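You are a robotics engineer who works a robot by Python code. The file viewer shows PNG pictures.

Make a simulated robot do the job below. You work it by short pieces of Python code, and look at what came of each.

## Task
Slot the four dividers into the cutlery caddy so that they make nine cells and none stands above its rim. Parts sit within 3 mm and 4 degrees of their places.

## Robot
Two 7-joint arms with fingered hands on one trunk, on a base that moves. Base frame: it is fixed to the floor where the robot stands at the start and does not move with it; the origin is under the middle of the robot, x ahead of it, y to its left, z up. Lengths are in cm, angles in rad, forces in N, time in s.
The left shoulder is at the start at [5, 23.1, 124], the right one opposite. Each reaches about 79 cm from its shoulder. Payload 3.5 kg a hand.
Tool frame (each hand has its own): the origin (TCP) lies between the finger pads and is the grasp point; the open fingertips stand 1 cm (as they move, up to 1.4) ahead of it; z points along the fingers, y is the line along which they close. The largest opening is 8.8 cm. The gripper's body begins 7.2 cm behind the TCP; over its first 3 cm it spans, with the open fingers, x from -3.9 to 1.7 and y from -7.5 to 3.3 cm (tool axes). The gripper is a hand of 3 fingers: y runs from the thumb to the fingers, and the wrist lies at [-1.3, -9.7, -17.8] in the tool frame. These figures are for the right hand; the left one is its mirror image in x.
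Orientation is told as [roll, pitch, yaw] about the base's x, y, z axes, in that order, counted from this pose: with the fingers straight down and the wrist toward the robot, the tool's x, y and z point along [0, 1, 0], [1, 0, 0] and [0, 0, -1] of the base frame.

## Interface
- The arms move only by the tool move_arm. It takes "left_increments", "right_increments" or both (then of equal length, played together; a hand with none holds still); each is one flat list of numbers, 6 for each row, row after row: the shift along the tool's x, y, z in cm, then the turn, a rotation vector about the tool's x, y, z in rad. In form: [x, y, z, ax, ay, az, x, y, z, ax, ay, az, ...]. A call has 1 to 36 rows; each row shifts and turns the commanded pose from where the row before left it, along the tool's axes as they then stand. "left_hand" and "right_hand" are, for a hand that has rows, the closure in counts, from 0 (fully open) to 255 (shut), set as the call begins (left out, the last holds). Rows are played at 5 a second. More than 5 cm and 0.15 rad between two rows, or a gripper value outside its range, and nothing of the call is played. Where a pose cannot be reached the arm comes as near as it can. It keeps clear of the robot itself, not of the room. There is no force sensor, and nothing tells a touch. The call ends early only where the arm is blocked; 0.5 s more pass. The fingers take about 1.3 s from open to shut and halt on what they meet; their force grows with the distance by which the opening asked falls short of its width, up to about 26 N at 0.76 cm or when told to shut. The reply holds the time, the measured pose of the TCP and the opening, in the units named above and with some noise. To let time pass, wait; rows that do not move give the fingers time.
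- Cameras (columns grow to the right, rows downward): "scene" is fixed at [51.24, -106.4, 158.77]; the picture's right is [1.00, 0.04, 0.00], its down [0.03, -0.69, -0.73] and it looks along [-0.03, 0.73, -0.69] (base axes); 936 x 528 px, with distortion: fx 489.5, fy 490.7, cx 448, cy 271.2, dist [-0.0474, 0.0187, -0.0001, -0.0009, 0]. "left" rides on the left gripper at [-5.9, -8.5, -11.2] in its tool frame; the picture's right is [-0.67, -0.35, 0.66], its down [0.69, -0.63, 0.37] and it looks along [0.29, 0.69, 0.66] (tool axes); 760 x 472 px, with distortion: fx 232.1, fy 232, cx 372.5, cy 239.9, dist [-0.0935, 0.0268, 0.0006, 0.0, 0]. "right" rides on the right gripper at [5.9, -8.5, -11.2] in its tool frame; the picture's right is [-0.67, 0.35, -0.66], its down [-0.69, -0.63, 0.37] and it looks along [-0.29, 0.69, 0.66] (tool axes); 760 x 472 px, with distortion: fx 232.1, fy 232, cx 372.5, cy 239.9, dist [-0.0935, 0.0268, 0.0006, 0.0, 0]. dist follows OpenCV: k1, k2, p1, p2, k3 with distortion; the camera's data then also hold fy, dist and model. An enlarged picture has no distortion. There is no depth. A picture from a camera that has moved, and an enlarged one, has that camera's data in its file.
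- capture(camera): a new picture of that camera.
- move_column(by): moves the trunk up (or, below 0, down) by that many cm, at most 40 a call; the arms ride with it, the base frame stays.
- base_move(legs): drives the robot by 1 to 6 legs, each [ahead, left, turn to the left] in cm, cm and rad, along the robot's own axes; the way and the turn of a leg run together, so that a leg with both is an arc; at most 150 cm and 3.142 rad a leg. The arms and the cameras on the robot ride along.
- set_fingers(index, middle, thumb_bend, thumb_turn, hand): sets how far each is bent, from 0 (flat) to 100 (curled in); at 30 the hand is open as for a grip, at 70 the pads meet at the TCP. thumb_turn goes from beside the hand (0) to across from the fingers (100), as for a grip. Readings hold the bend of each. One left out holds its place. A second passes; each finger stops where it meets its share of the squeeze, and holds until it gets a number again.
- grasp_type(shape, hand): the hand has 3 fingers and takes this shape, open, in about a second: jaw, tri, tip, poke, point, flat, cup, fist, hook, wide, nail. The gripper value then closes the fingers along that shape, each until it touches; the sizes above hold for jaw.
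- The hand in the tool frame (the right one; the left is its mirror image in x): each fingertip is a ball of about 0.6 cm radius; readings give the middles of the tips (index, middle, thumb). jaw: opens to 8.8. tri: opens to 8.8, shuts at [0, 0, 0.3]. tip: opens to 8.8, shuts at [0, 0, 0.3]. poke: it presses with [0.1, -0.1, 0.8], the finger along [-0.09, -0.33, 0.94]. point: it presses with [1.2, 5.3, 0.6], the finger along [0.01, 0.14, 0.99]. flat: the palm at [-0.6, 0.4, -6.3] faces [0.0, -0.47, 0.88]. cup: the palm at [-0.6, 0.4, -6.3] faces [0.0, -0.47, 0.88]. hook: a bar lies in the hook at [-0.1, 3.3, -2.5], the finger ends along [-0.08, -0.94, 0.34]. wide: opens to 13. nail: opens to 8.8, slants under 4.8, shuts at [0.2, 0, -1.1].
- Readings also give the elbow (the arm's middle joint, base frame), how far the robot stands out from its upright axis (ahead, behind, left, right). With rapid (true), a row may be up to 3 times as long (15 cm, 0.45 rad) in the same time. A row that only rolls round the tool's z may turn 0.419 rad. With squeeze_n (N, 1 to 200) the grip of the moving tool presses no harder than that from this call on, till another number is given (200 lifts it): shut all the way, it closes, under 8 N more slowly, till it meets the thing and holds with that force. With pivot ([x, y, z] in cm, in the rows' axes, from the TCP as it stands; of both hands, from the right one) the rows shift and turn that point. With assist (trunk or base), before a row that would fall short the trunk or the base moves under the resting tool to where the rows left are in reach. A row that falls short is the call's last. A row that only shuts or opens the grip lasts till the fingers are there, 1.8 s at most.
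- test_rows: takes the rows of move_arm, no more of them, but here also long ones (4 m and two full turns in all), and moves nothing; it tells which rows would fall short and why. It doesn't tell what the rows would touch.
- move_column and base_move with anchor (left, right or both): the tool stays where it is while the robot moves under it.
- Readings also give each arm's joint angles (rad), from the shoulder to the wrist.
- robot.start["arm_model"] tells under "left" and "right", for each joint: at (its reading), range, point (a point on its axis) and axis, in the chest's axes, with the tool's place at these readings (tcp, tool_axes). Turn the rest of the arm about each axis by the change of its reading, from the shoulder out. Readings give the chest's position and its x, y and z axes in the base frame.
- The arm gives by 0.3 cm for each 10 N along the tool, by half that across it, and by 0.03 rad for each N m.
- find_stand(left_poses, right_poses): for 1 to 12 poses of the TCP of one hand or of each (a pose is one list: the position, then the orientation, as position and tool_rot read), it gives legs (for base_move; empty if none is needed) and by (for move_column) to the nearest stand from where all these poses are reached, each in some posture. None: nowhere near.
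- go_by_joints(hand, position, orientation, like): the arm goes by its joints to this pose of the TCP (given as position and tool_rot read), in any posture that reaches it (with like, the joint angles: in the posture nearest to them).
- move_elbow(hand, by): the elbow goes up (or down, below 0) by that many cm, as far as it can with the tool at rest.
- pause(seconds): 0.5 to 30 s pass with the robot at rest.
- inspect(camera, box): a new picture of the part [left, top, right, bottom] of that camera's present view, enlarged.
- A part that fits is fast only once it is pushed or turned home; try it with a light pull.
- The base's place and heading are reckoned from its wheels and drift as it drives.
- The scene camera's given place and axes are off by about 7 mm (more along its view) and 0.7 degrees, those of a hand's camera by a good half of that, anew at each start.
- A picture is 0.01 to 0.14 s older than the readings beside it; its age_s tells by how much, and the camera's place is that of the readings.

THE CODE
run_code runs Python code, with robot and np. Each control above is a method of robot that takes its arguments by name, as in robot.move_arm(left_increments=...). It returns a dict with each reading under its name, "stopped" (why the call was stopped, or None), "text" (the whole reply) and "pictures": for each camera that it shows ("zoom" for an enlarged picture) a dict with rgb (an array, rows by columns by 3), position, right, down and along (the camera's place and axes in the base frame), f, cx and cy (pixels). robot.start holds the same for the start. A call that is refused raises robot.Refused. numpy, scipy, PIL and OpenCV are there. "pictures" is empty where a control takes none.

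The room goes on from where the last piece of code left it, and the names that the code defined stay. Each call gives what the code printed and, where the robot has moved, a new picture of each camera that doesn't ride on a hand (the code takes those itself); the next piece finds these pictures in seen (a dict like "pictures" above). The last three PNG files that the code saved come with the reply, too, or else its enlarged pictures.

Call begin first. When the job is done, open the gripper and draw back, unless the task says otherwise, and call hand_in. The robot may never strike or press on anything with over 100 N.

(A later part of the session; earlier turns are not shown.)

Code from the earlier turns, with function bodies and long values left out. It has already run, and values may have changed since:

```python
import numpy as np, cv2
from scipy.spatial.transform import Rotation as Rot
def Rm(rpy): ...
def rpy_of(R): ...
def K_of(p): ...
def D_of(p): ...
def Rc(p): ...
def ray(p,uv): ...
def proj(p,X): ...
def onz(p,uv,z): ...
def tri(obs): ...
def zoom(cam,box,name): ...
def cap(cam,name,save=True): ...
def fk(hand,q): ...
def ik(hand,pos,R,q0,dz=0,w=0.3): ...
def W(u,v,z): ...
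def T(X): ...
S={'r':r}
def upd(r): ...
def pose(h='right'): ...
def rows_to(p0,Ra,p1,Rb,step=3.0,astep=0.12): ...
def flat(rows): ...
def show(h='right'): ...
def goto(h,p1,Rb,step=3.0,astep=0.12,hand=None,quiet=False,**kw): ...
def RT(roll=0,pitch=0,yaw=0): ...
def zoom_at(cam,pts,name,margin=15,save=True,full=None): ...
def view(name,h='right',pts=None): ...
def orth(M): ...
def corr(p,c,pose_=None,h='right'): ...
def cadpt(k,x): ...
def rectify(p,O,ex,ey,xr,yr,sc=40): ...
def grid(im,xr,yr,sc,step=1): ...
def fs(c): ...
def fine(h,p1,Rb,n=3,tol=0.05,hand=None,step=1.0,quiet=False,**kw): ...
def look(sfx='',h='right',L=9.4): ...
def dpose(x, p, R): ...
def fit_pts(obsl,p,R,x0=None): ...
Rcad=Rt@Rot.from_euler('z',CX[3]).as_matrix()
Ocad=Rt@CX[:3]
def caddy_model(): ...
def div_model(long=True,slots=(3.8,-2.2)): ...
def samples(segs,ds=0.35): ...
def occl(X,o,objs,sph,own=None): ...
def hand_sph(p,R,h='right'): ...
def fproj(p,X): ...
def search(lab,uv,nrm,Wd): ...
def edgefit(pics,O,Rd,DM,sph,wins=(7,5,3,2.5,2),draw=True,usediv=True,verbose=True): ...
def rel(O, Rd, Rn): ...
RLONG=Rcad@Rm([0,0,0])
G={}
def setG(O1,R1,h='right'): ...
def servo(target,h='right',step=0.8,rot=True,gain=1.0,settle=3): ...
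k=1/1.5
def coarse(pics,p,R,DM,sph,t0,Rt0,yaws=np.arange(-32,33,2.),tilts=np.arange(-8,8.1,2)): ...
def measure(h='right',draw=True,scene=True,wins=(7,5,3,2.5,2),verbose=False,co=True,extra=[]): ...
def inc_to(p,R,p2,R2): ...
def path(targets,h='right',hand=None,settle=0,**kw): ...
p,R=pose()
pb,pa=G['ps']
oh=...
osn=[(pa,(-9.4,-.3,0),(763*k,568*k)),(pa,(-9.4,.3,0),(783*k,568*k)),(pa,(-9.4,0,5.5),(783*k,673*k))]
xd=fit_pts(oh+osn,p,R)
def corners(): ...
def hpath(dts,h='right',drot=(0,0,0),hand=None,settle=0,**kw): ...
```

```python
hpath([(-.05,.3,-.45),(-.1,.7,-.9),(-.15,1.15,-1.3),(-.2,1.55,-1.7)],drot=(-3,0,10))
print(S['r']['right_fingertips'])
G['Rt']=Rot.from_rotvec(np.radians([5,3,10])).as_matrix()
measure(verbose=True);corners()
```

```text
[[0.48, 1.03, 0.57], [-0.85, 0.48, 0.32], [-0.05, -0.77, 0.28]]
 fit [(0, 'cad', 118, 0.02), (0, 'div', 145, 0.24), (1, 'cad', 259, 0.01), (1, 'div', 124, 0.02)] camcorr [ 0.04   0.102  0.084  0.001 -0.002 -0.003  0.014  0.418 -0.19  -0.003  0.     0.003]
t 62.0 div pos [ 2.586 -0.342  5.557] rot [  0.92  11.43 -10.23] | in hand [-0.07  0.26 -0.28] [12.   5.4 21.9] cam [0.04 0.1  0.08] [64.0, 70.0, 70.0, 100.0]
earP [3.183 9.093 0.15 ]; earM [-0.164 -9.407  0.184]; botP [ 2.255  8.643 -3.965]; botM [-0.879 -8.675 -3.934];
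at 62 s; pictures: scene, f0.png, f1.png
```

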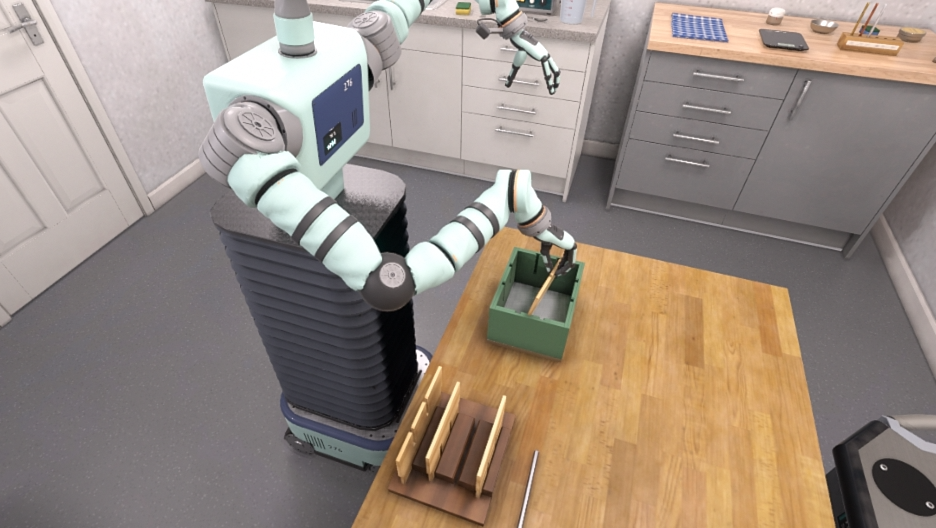

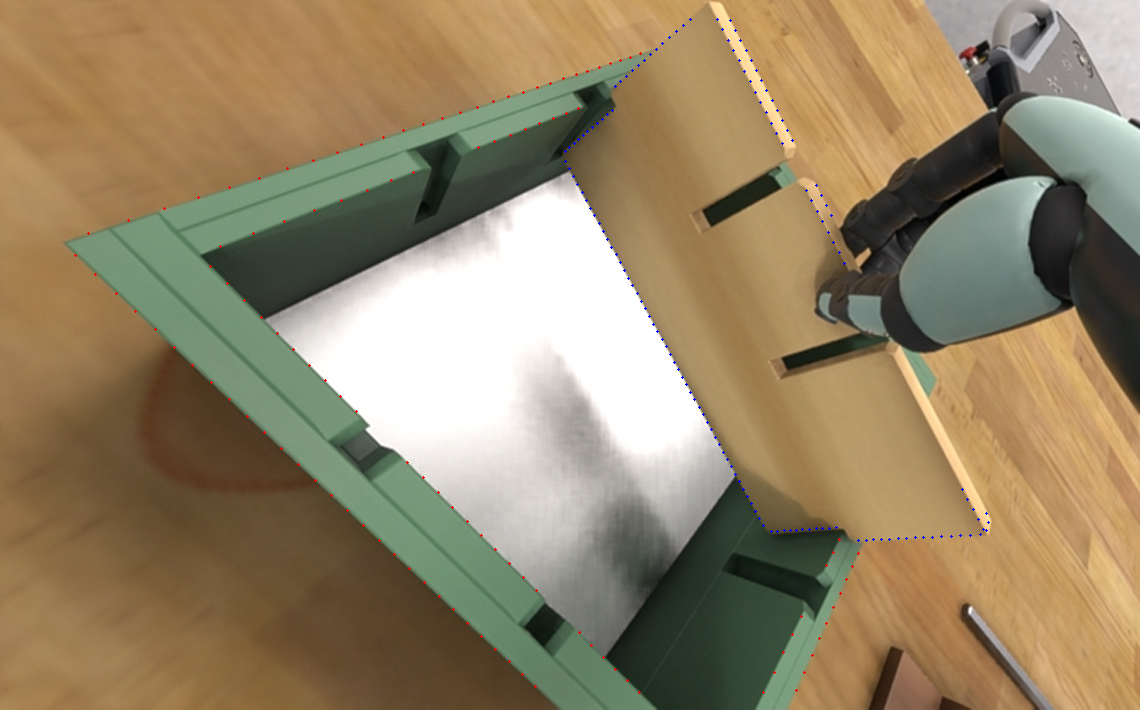

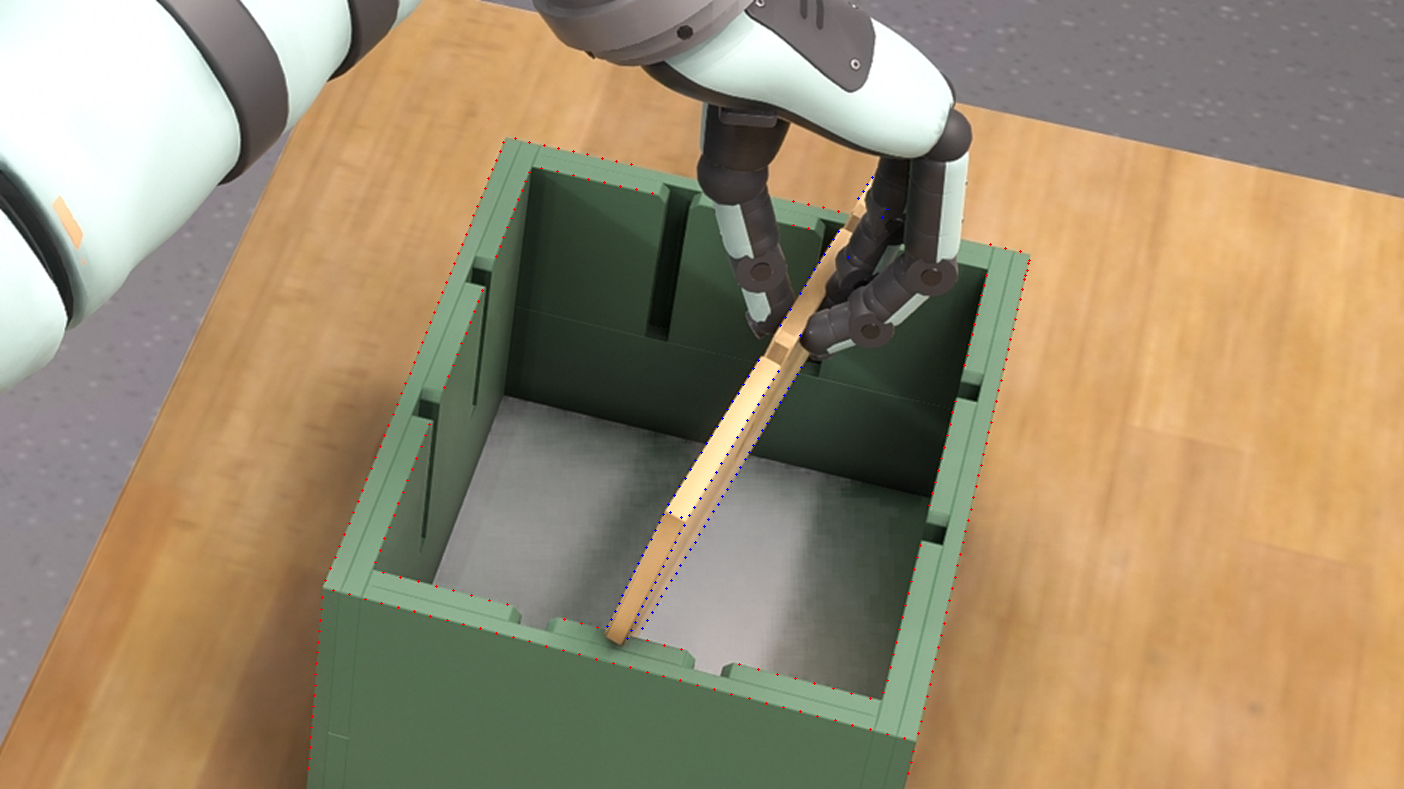

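```python
show()
def hgo(pc,rpy,n=4,h='right',hand=None,settle=0,**kw):
    """absolute TCP pose in caddy axes (deg)"""
    p0,Ra=pose(h);p1=Ocad+Rcad@np.array(pc,float);Rb=Rcad@Rm(np.radians(rpy))
    d=np.linalg.norm(p1-p0);a=np.linalg.norm(Rot.from_matrix(Ra.T@Rb).as_rotvec())
    rows=rows_to(p0,Ra,p1,Rb,min(4,max(d,1e-3)/n+1e-6),.14)
    a={h+'_increments':flat(rows+[[0]*6]*settle)}
    if hand is not None:a[h+'_hand']=hand
    r=upd(robot.move_arm(**a,**kw))
    if r['stopped']:print(r['text'])
    return r
def hp(h='right'):
    p,R=pose(h);return (p-Ocad)@Rcad,np.degrees(rpy_of(Rcad.T@R))
pc,e=hp();print(pc,e)
hgo(pc+[-0.75,0.25,-0.15],(0,0,-8),n=5)
print(hp(),S['r']['right_fingertips'])
G['Rt']=Rot.from_rotvec(np.radians([3,0,3])).as_matrix()
measure(verbose=True);corners()
```

```text
right t 62.0 uvz [ 76.721 -10.633  91.58 ] rpy(table) [-0.059 -0.001  0.209] gap 0.3 stop None q [0.997, 0.394, -0.904, 1.571, 0.937, -1.7, 1.431] chestz 121.1
[ 2.319 -0.348  5.271] [-3.38  -0.057 12.005]
(array([1.497, 0.185, 5.281]), array([-0.115, -0.344, -7.762])) [[0.42, 0.52, 0.47], [-0.85, 0.48, 0.32], [-0.26, -1.08, 0.38]]
 fit [(0, 'cad', 162, 0.24), (0, 'div', 127, 0.22), (1, 'cad', 255, 0.25), (1, 'div', 129, 0.19)] camcorr [ 0.131  0.052  0.045  0.001  0.004 -0.004  0.027  0.423 -0.179 -0.003  0.     0.003]
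t 63.4 div pos [ 1.466 -0.145  5.688] rot [  0.23  -0.05 -10.3 ] | in hand [-0.33  0.02 -0.41] [0.3 0.3 2.5] cam [0.13 0.05 0.04] [70.0, 71.0, 70.0, 100.0]
earP [3.155 9.125 0.226]; earM [-0.208 -9.372  0.151]; botP [ 3.053  8.551 -3.976]; botM [-0.095 -8.765 -4.047];
at 63 s; pictures: scene, f0.png, f1.png
```

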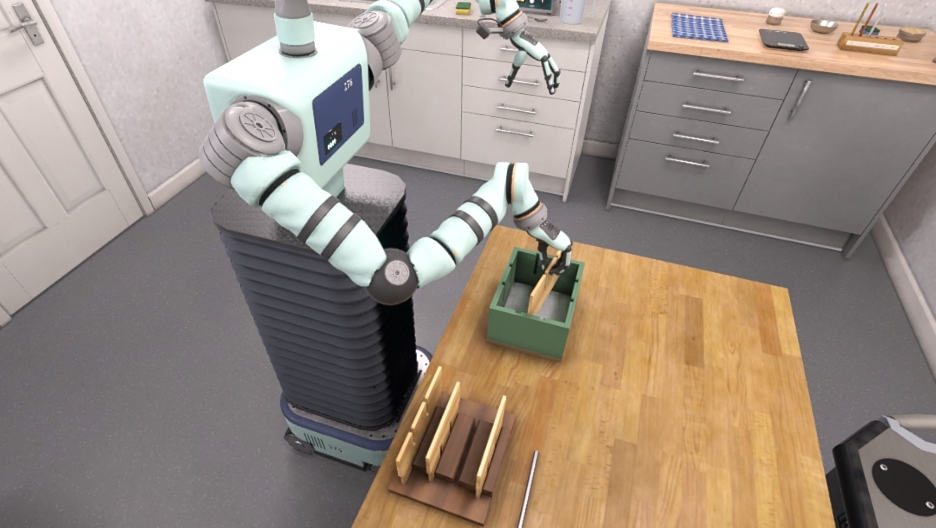

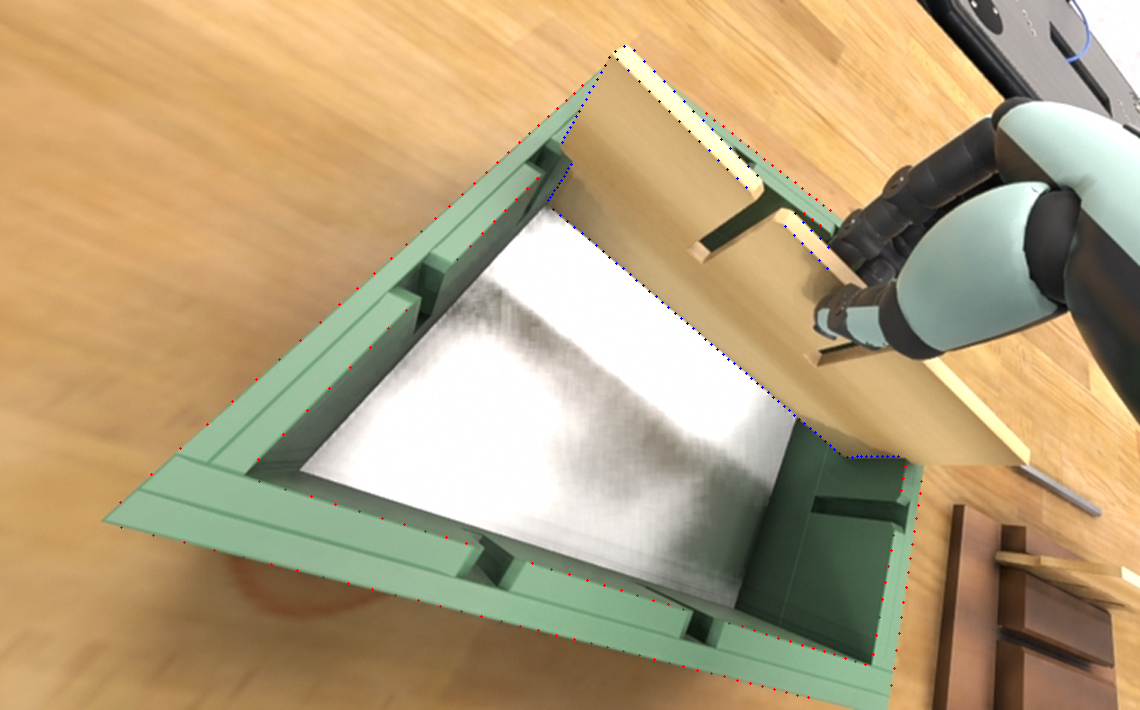

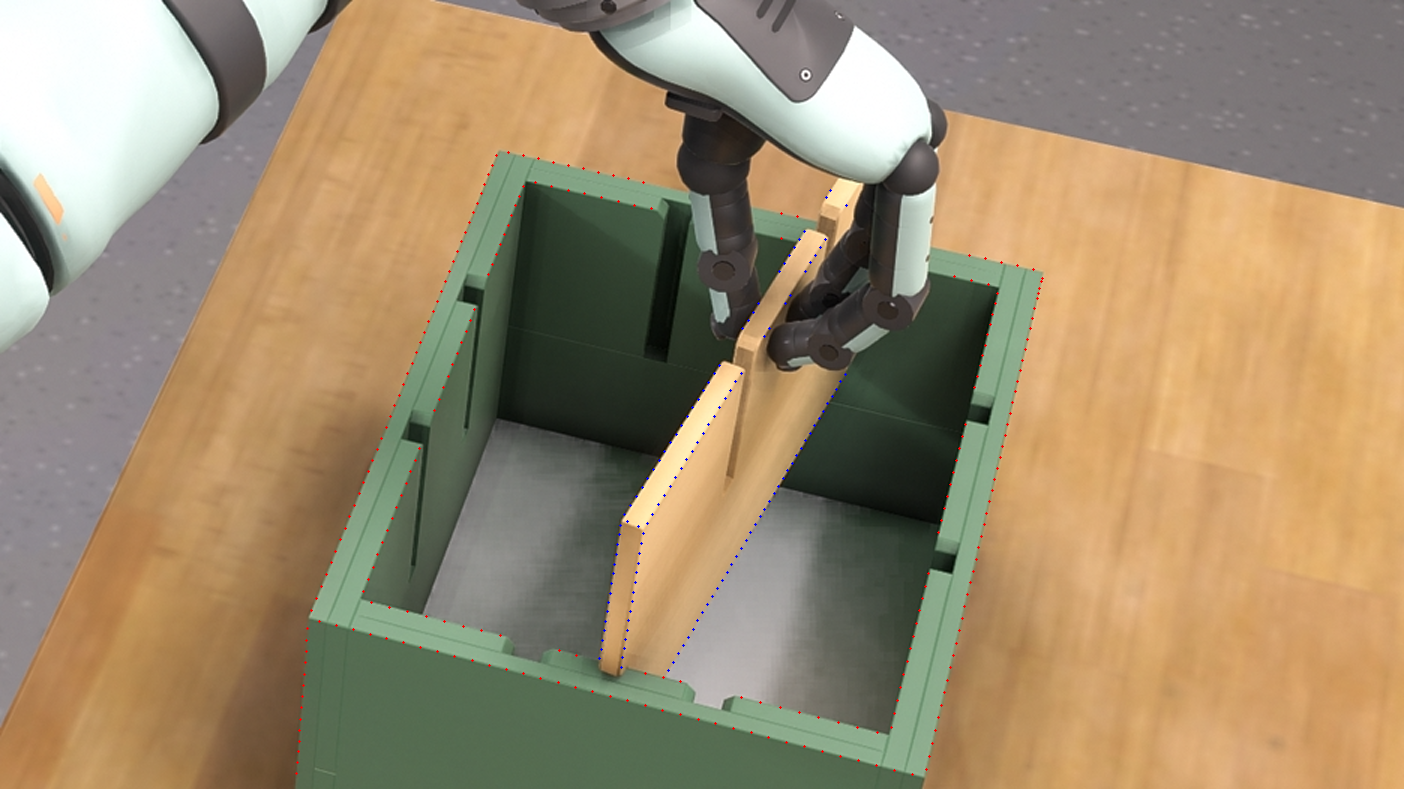

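```python
r=upd(robot.move_arm(right_increments=[0]*6*3,right_hand=212));print(hp(),r['right_fingertips'],r['right_finger_gap'])
measure(verbose=True,co=False);corners()
p,R=pose()
z=zoom_at('right',[G['O']+G['R']@np.array(k_) for k_ in [(10.5,0,3.5),(7,0,7.5),(9,-2,5.5),(9,1,5.5)]],'b',margin=4)
```

```text
(array([ 1.534, -0.003,  5.011]), array([-0.115, -0.344, -7.762])) [[0.46, 1.29, 0.44], [-0.93, 1.31, 0.23], [-0.06, -1.45, 0.35]] 1.38
 fit [(0, 'cad', 163, 0.23), (0, 'div', 130, 0.25), (1, 'cad', 252, 0.01), (1, 'div', 128, 0.12)] camcorr [ 0.137 -0.021  0.193  0.001  0.005 -0.003  0.029  0.422 -0.18  -0.003  0.     0.003]
t 64.9 div pos [ 1.405 -0.135  5.684] rot [  0.16  -0.62 -10.28] | in hand [-0.15 -0.11 -0.67] [-0.3  0.3  2.5] cam [ 0.14 -0.02  0.19] [63.0, 64.0, 64.0, 100.0]
earP [3.142 9.124 0.22 ]; earM [-0.211 -9.374  0.148]; botP [ 3.082  8.542 -3.982]; botM [-0.057 -8.776 -4.049];
at 65 s; pictures: scene, f0.png, f1.png, b.png
```

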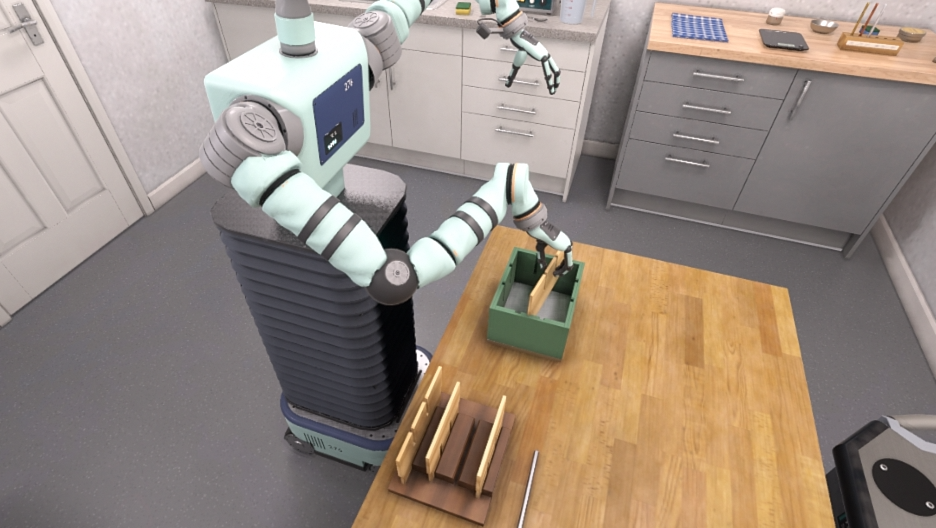

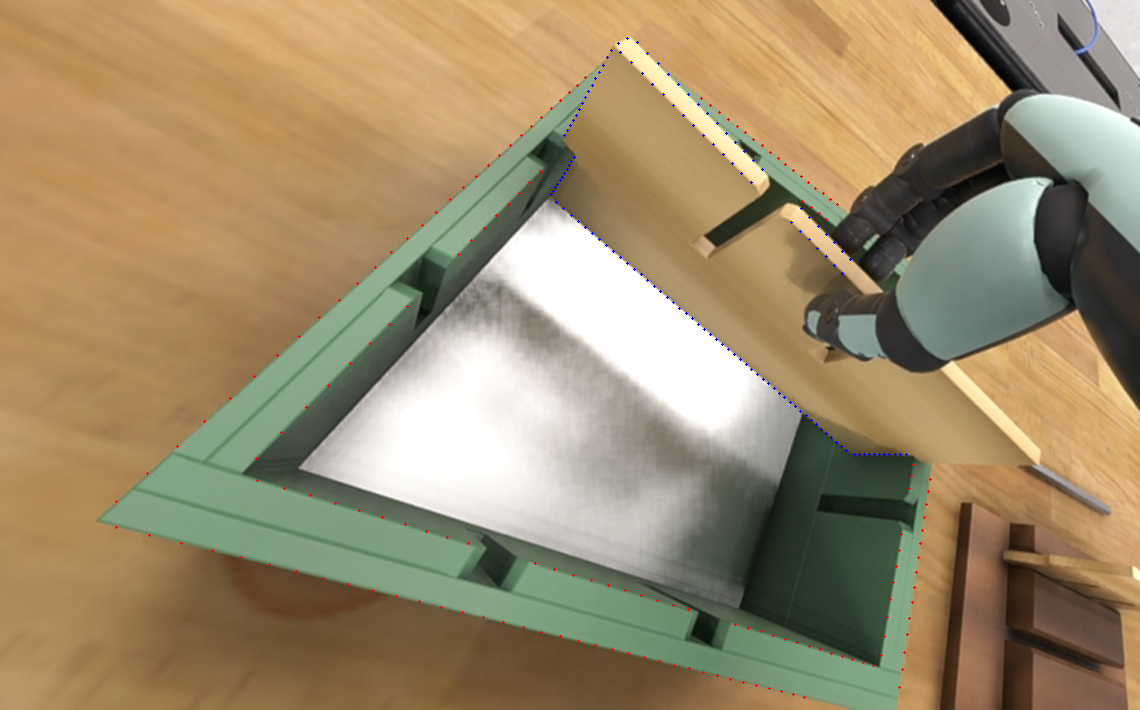

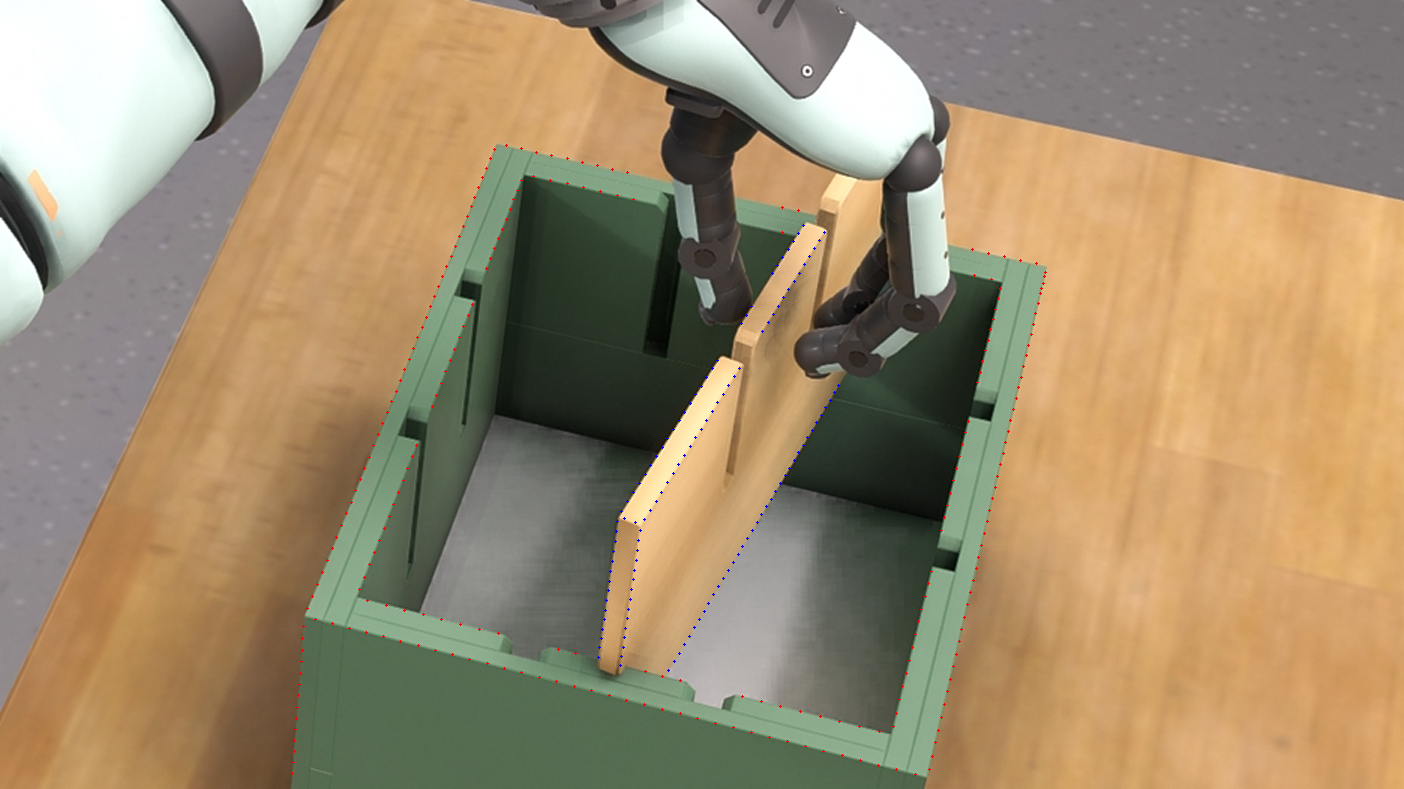

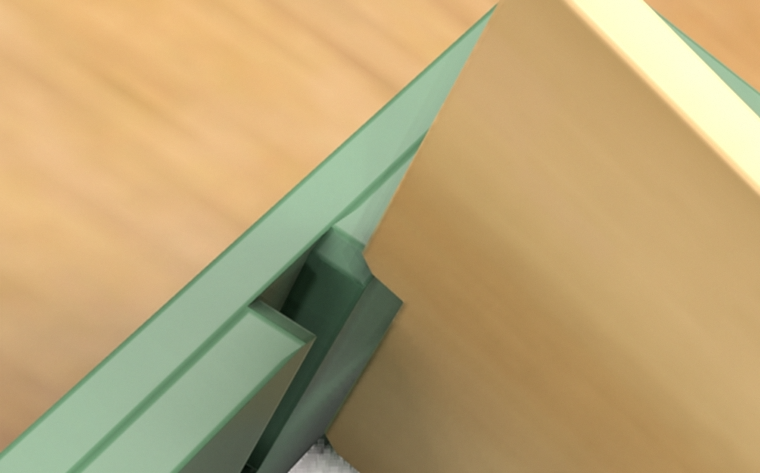

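```python
pc,e=hp();hgo(pc+[0,0,4.5],(0,0,-10),n=4,settle=1)
for sh in('tri','tip','nail','jaw'):
    r=upd(robot.grasp_type(shape=sh,hand='right'));print(sh,r['right_fingertips'],r['right_bend'])
    for c in(210,240,255):
        r=upd(robot.move_arm(right_increments=[0]*6*3,right_hand=c));print('  ',c,r['right_finger_gap'],r['right_fingertips'],r['right_bend'])
        if c==240 and sh!='jaw':
            p,R=pose();zoom_at('scene',[p+[-5,0,8],p+[5,0,-3]],'g'+sh,margin=5)
```

```text
tri [[0.68, 4.79, 0.22], [-0.82, 4.91, 0.48], [0.0, -4.86, 0.18]] [33.0, 31.0, 33.0, 98.0]
   210 1.68 [[0.68, 1.33, 0.34], [-0.71, 1.27, 0.31], [0.04, -1.39, 0.24]] [64.0, 64.0, 62.0, 100.0]
   240 0.4 [[0.74, 0.75, 0.41], [-0.72, 0.82, 0.26], [0.03, -0.82, 0.24]] [68.0, 68.0, 68.0, 100.0]
   255 0.01 [[0.73, 0.02, 0.2], [-0.79, 0.07, 0.19], [-0.04, 0.19, -0.02]] [71.0, 72.0, 71.0, 100.0]
tip [[0.3, 4.58, 0.28], [-0.83, -0.51, -3.81], [-0.11, -4.58, 0.32]] [34.0, 92.0, 34.0, 99.0]
   210 1.49 [[-0.04, 1.3, 0.36], [-0.74, -0.26, -3.95], [0.0, -1.38, 0.28]] [63.0, 93.0, 63.0, 100.0]
   240 0.48 [[0.04, 0.81, 0.36], [-0.81, -0.3, -3.92], [-0.01, -0.9, 0.18]] [67.0, 93.0, 68.0, 100.0]
   255 0.0 [[0.51, -1.69, -0.61], [-0.84, -0.15, -4.36], [-0.39, 0.95, -0.51]] [78.0, 96.0, 79.0, 100.0]
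nail [[-0.03, 4.3, 0.43], [-0.76, -0.22, -3.98], [-0.2, -4.37, 0.28]] [34.0, 93.0, 34.0, 99.0]
   210 1.6 [[0.23, 1.4, -1.0], [-0.76, -0.22, -3.98], [0.27, -1.55, -1.11]] [72.0, 93.0, 50.0, 100.0]
   240 0.54 [[0.26, 0.9, -1.04], [-0.76, -0.22, -3.98], [0.21, -0.88, -1.19]] [74.0, 93.0, 50.0, 100.0]
   255 0.0 [[0.39, 0.27, -1.12], [-0.73, -0.3, -4.5], [0.14, -0.38, -1.2]] [76.0, 97.0, 57.0, 100.0]
jaw [[0.35, 4.69, 0.3], [-0.93, 4.5, 0.32], [0.01, -4.77, 0.2]] [33.0, 34.0, 34.0, 98.0]
   210 1.41 [[0.44, 1.25, 0.28], [-0.88, 1.41, 0.31], [0.08, -1.55, 0.28]] [63.0, 63.0, 64.0, 100.0]
   240 0.49 [[0.45, 0.87, 0.47], [-0.9, 0.87, 0.3], [0.06, -0.93, 0.31]] [67.0, 68.0, 68.0, 100.0]
   255 0.02 [[0.5, -0.2, 0.08], [-1.07, 0.19, 0.24], [-0.16, 0.31, 0.0]] [72.0, 71.0, 70.0, 100.0]
at 89 s; pictures: scene, gtri.png, gtip.png, gnail.png
```

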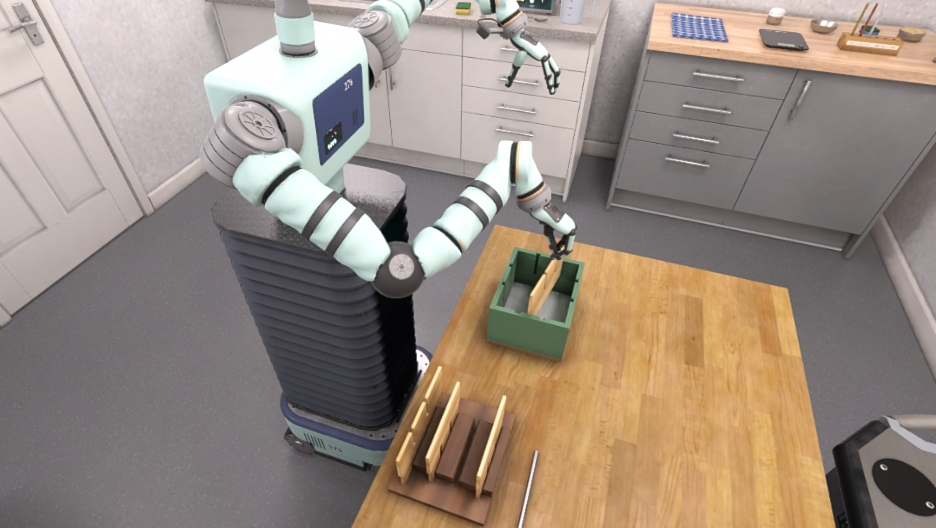

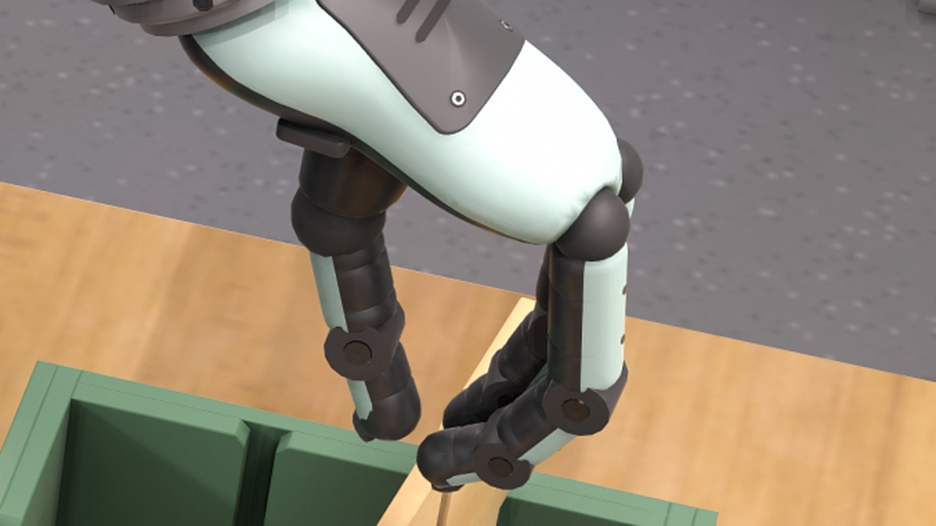

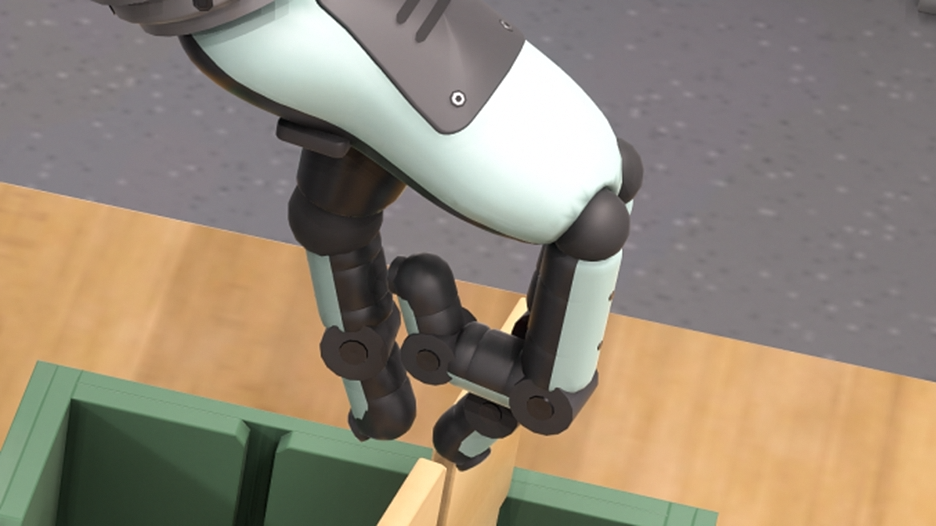

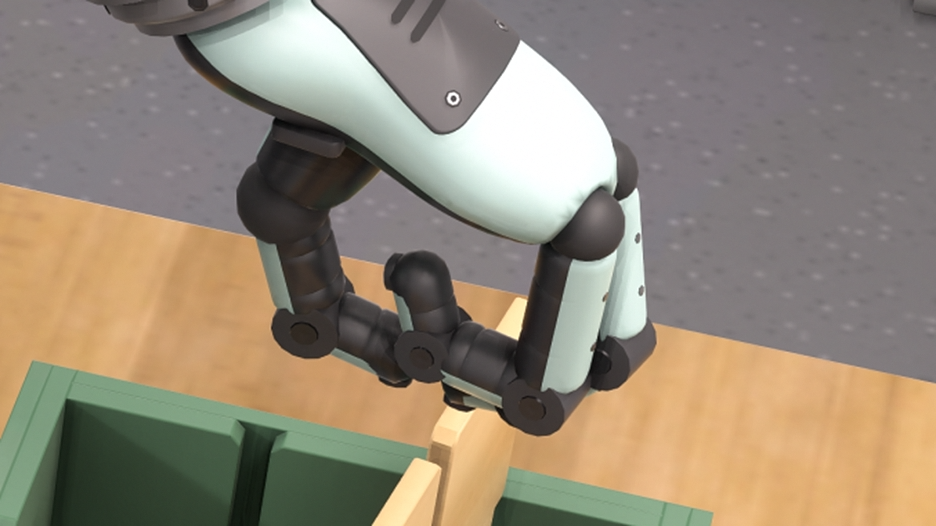

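```python
r=upd(robot.grasp_type(shape='tri',hand='right'))
def hfine(pc,rpy,h='right',hand=None,n=3,tol=0.06,step=1.0,**kw):
    fine(h,Ocad+Rcad@np.array(pc,float),Rcad@Rm(np.radians(rpy)),n=n,tol=tol,hand=hand,step=step,quiet=True,**kw);print('hand',*hp(h),S['r'][h+'_finger_gap'])
Ostand,Rstand=G['O'].copy(),G['R'].copy()
hfine((1.47,-.12,7.0),(0,0,-10.3),hand=200)
hfine((1.47,-.12,3.7),(0,0,-10.3),n=2,step=.7)
setG(Ostand,Rstand);measure(co=False,draw=False)
r=upd(robot.move_arm(right_increments=[0]*6*6,right_hand=255,squeeze_n=10));print(r['right_fingertips'],r['right_finger_gap'])
measure(co=False,verbose=True);corners()
```

```text
hand [ 1.337 -0.178  6.731] [ 0.057 -0.057 -9.997] 1.69
hand [ 1.432 -0.149  3.831] [ -0.057   0.115 -10.455] 1.69
t 95.4 div pos [ 1.406 -0.148  5.689] rot [  0.24  -0.63 -10.28] | in hand [-0.01 -0.03 -1.86] [-0.7  0.3 -0.2] cam [ 0.06 -0.04  0.13] [60.0, 60.0, 62.0, 100.0]
[[0.68, 0.54, 0.37], [-0.8, 0.48, 0.31], [-0.05, -0.89, 0.14]] 0.11
 fit [(0, 'cad', 151, 0.24), (0, 'div', 124, 0.2), (1, 'cad', 253, 0.24), (1, 'div', 127, 0.24)] camcorr [ 0.048 -0.047  0.134  0.     0.004 -0.005  0.039  0.416 -0.177 -0.003  0.001  0.003]
t 97.2 div pos [ 1.502 -0.177  5.669] rot [  0.3    1.43 -10.18] | in hand [-0.05  0.08 -1.83] [ 1.3  0.2 -0.4] cam [ 0.05 -0.05  0.13] [69.0, 70.0, 68.0, 100.0]
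earP [3.031 9.115 0.198]; earM [-0.294 -9.388  0.143]; botP [ 2.823  8.556 -4.002]; botM [-0.29  -8.767 -4.054];
at 97 s; pictures: scene, f0.png, f1.png
```

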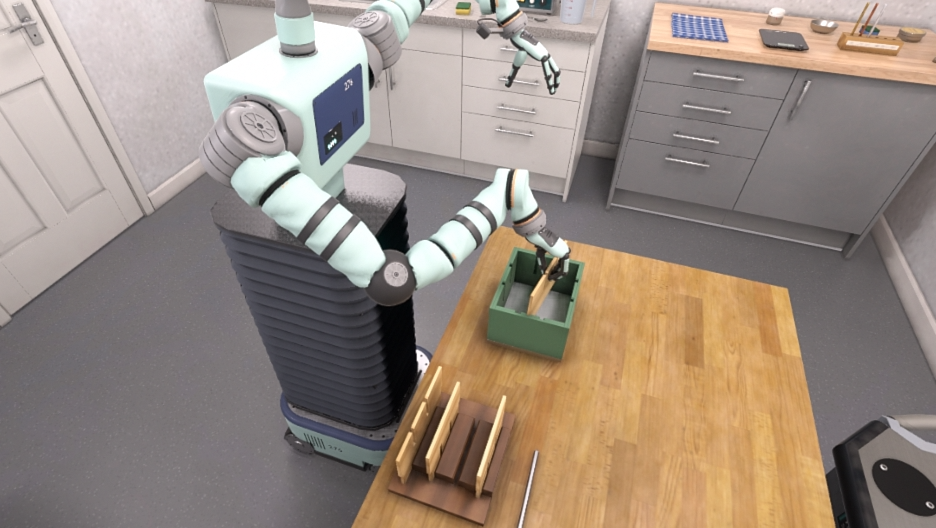

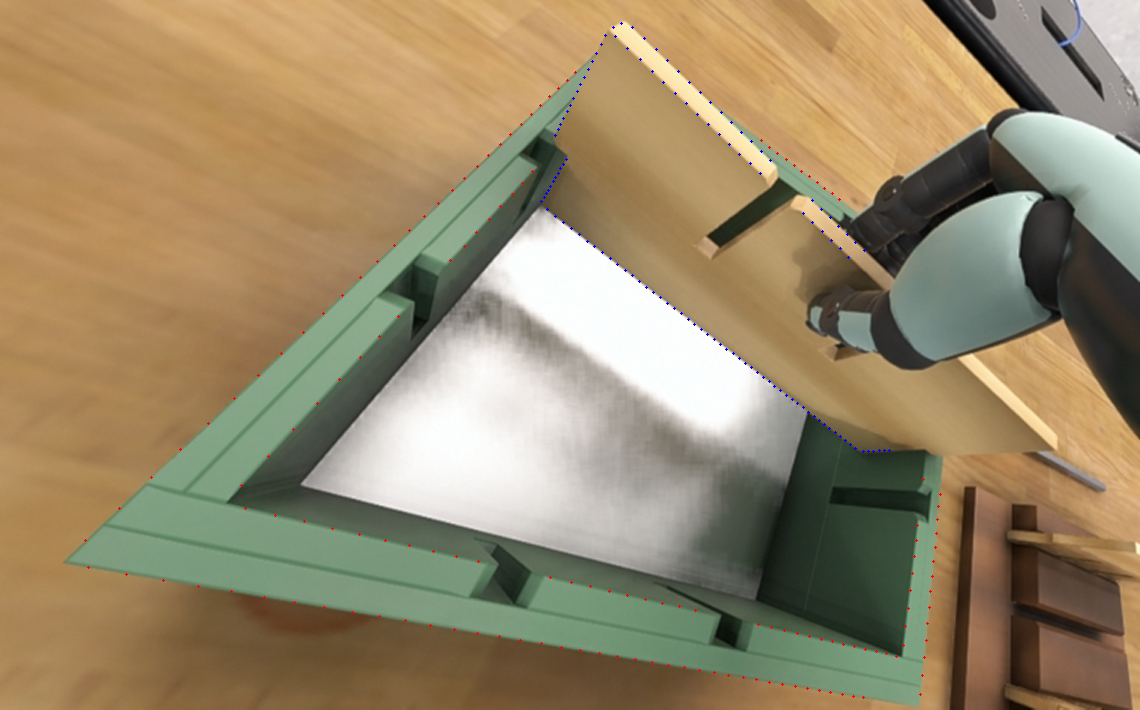

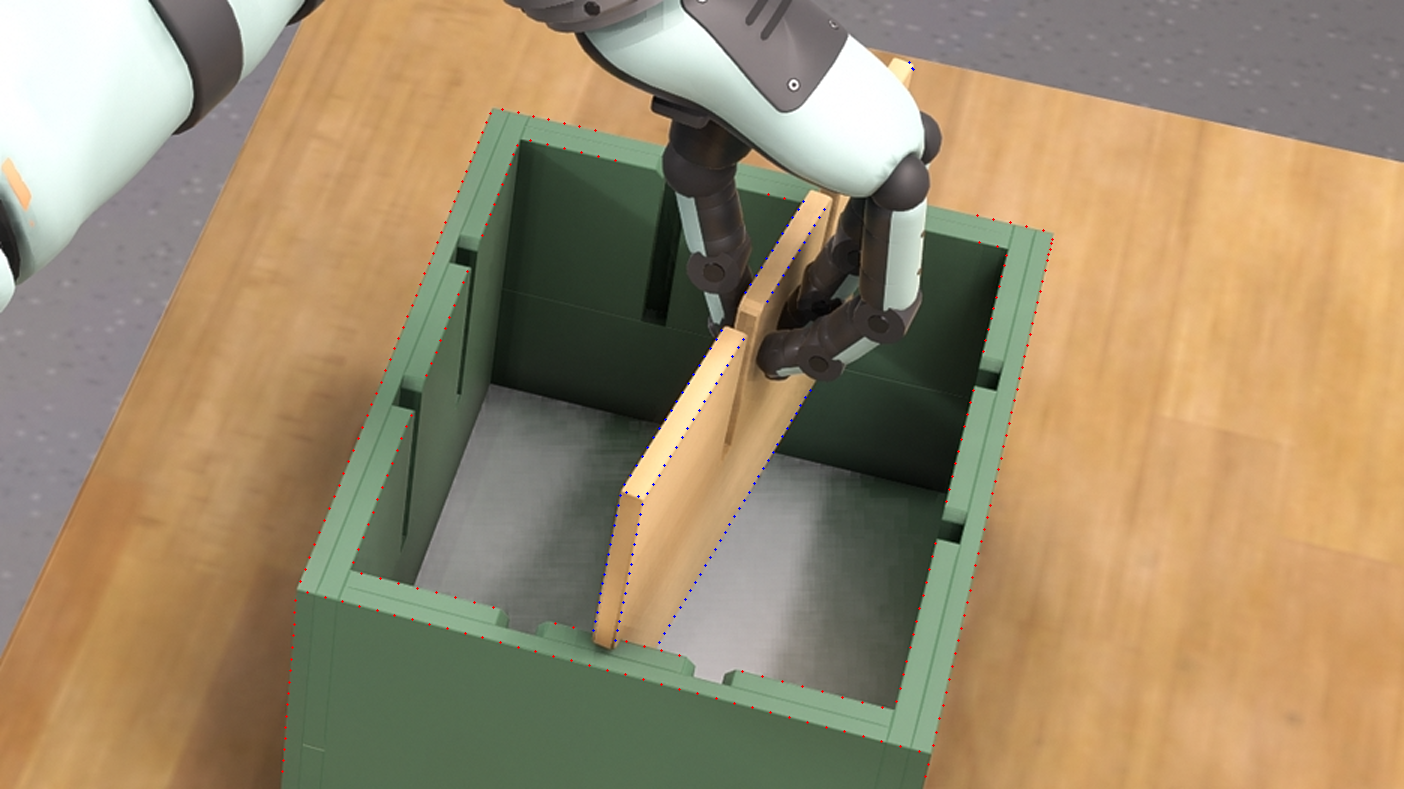

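```python
hpath([(0,.05,.3),(0,.1,.6)],settle=1);measure(draw=False)
path([(1.7,0,6.3),(2.0,0,6.3)][:1]) if False else None
servo((2.4,0,6.3),step=.4,settle=2);measure(draw=False)
for i in range(3):
    r=upd(robot.pause(seconds=1.5));print(r['right_fingertips']);measure(draw=(i==2))
```

```text
t 98.0 div pos [ 1.661 -0.143  6.392] rot [ 0.27  3.86 -7.26] | in hand [-0.    0.17 -1.85] [ 3.8 -0.1 -3.1] cam [0.04 0.05 0.23] [69.0, 70.0, 68.0, 100.0]
t 99.4 div pos [2.379 0.057 6.255] rot [-1.06  0.18  0.67] | in hand [ 0.05 -0.01 -1.86] [ 4.1 -1.  -3.7] cam [0.08 0.07 0.18] [69.0, 70.0, 68.0, 100.0]
[[0.82, 0.42, 0.44], [-0.75, 0.57, 0.23], [-0.12, -0.89, 0.14]]
t 100.9 div pos [2.35  0.062 6.273] rot [-1.15  0.13  0.8 ] | in hand [ 0.03 -0.03 -1.86] [ 4.1 -1.2 -3.8] cam [0.1  0.11 0.17] [69.0, 70.0, 68.0, 100.0]
[[0.76, 0.43, 0.26], [-0.75, 0.57, 0.23], [0.02, -0.89, 0.2]]
t 102.4 div pos [2.303 0.01  6.313] rot [ 0.71 -1.    0.99] | in hand [-0.03 -0.07 -1.9 ] [ 3.   0.7 -3.9] cam [0.1  0.11 0.17] [70.0, 70.0, 68.0, 100.0]
[[0.76, 0.43, 0.26], [-0.75, 0.57, 0.23], [0.02, -0.89, 0.2]]
t 103.9 div pos [2.303 0.014 6.315] rot [ 0.66 -1.    0.99] | in hand [-0.02 -0.07 -1.9 ] [ 3.   0.7 -3.9] cam [0.09 0.11 0.17] [70.0, 70.0, 68.0, 100.0]
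at 104 s; pictures: scene, f0.png, f1.png
```

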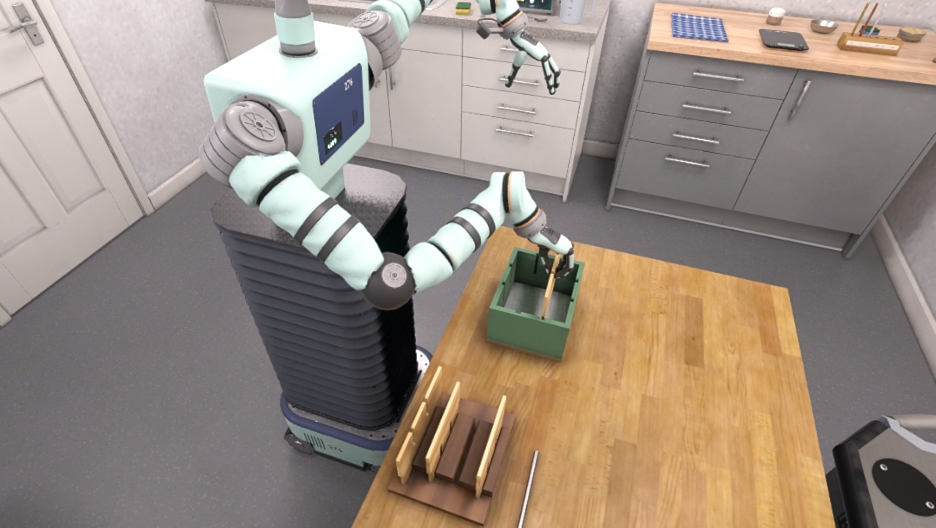

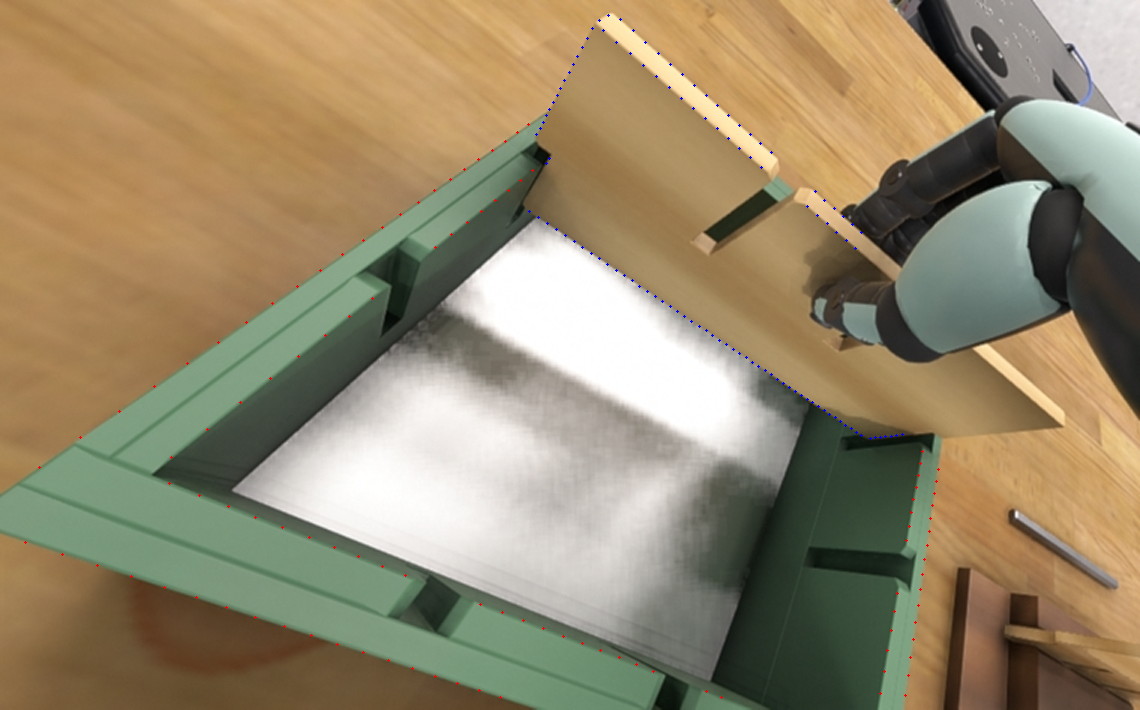

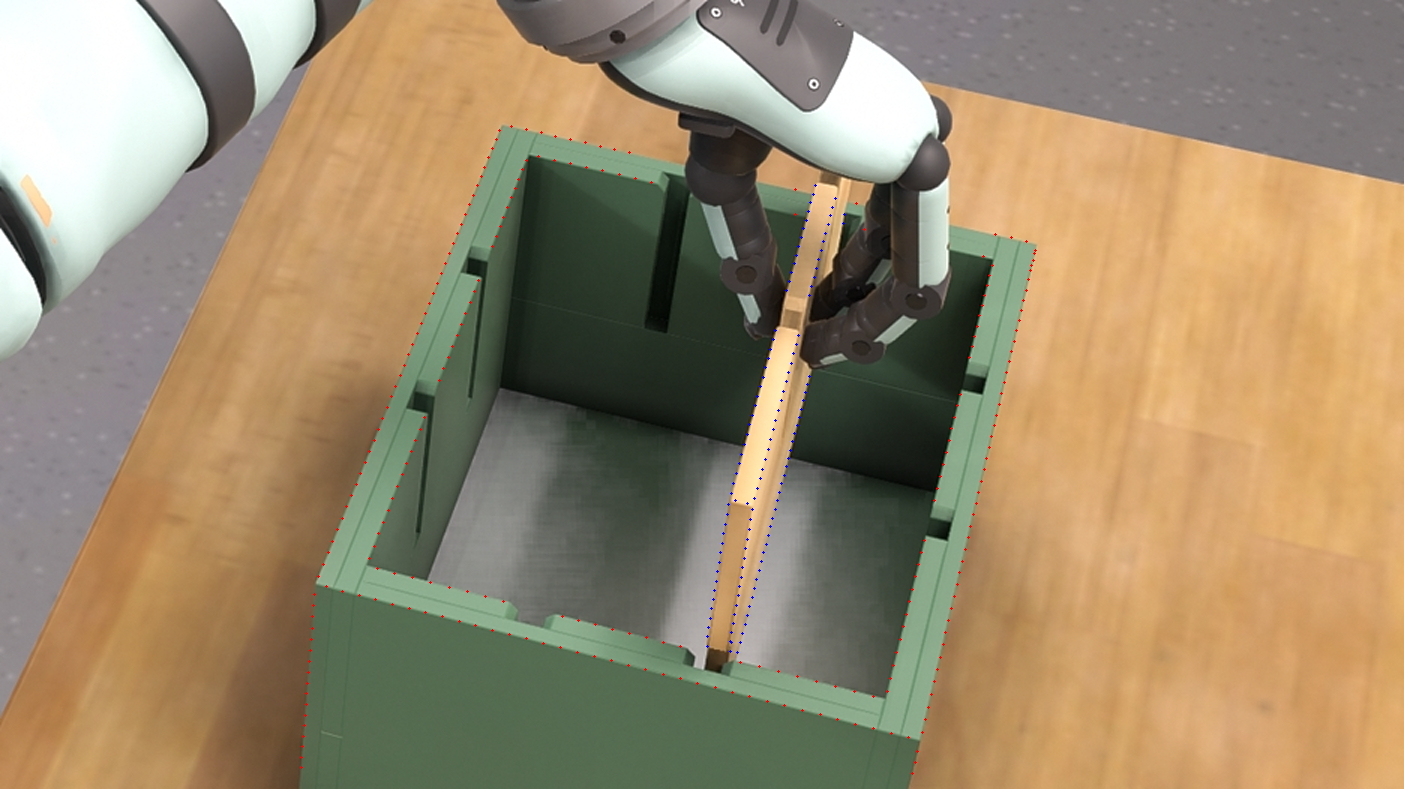

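```python
servo((2.4,0,6.0),step=.3,settle=2);measure(draw=False,co=False);corners()
servo((2.4,0,4.9),step=.3,settle=2);measure(co=False);corners()
```

```text
t 104.8 div pos [ 2.388 -0.042  5.89 ] rot [ 0.17 -0.29  0.02] | in hand [ 0.02  0.11 -1.79] [ 2.8  1.  -4. ] cam [0.11 0.11 0.18] [70.0, 70.0, 68.0, 100.0]
earP [2.413 9.374 0.418]; earM [ 2.418 -9.426  0.363]; botP [ 2.434  8.786 -3.784]; botM [ 2.439 -8.813 -3.835]; 
t 106.1 div pos [2.411 0.04  4.833] rot [-0.16  0.05  0.08] | in hand [ 0.07  0.01 -2.  ] [ 2.6  1.  -4.2] cam [ 0.05  0.05 -0.  ] [70.0, 70.0, 68.0, 100.0]
earP [ 2.393  9.425 -0.693]; earM [ 2.421 -9.375 -0.64 ]; botP [ 2.39   8.813 -4.891]; botM [ 2.416 -8.787 -4.842];
at 106 s; pictures: scene, f0.png, f1.png
```

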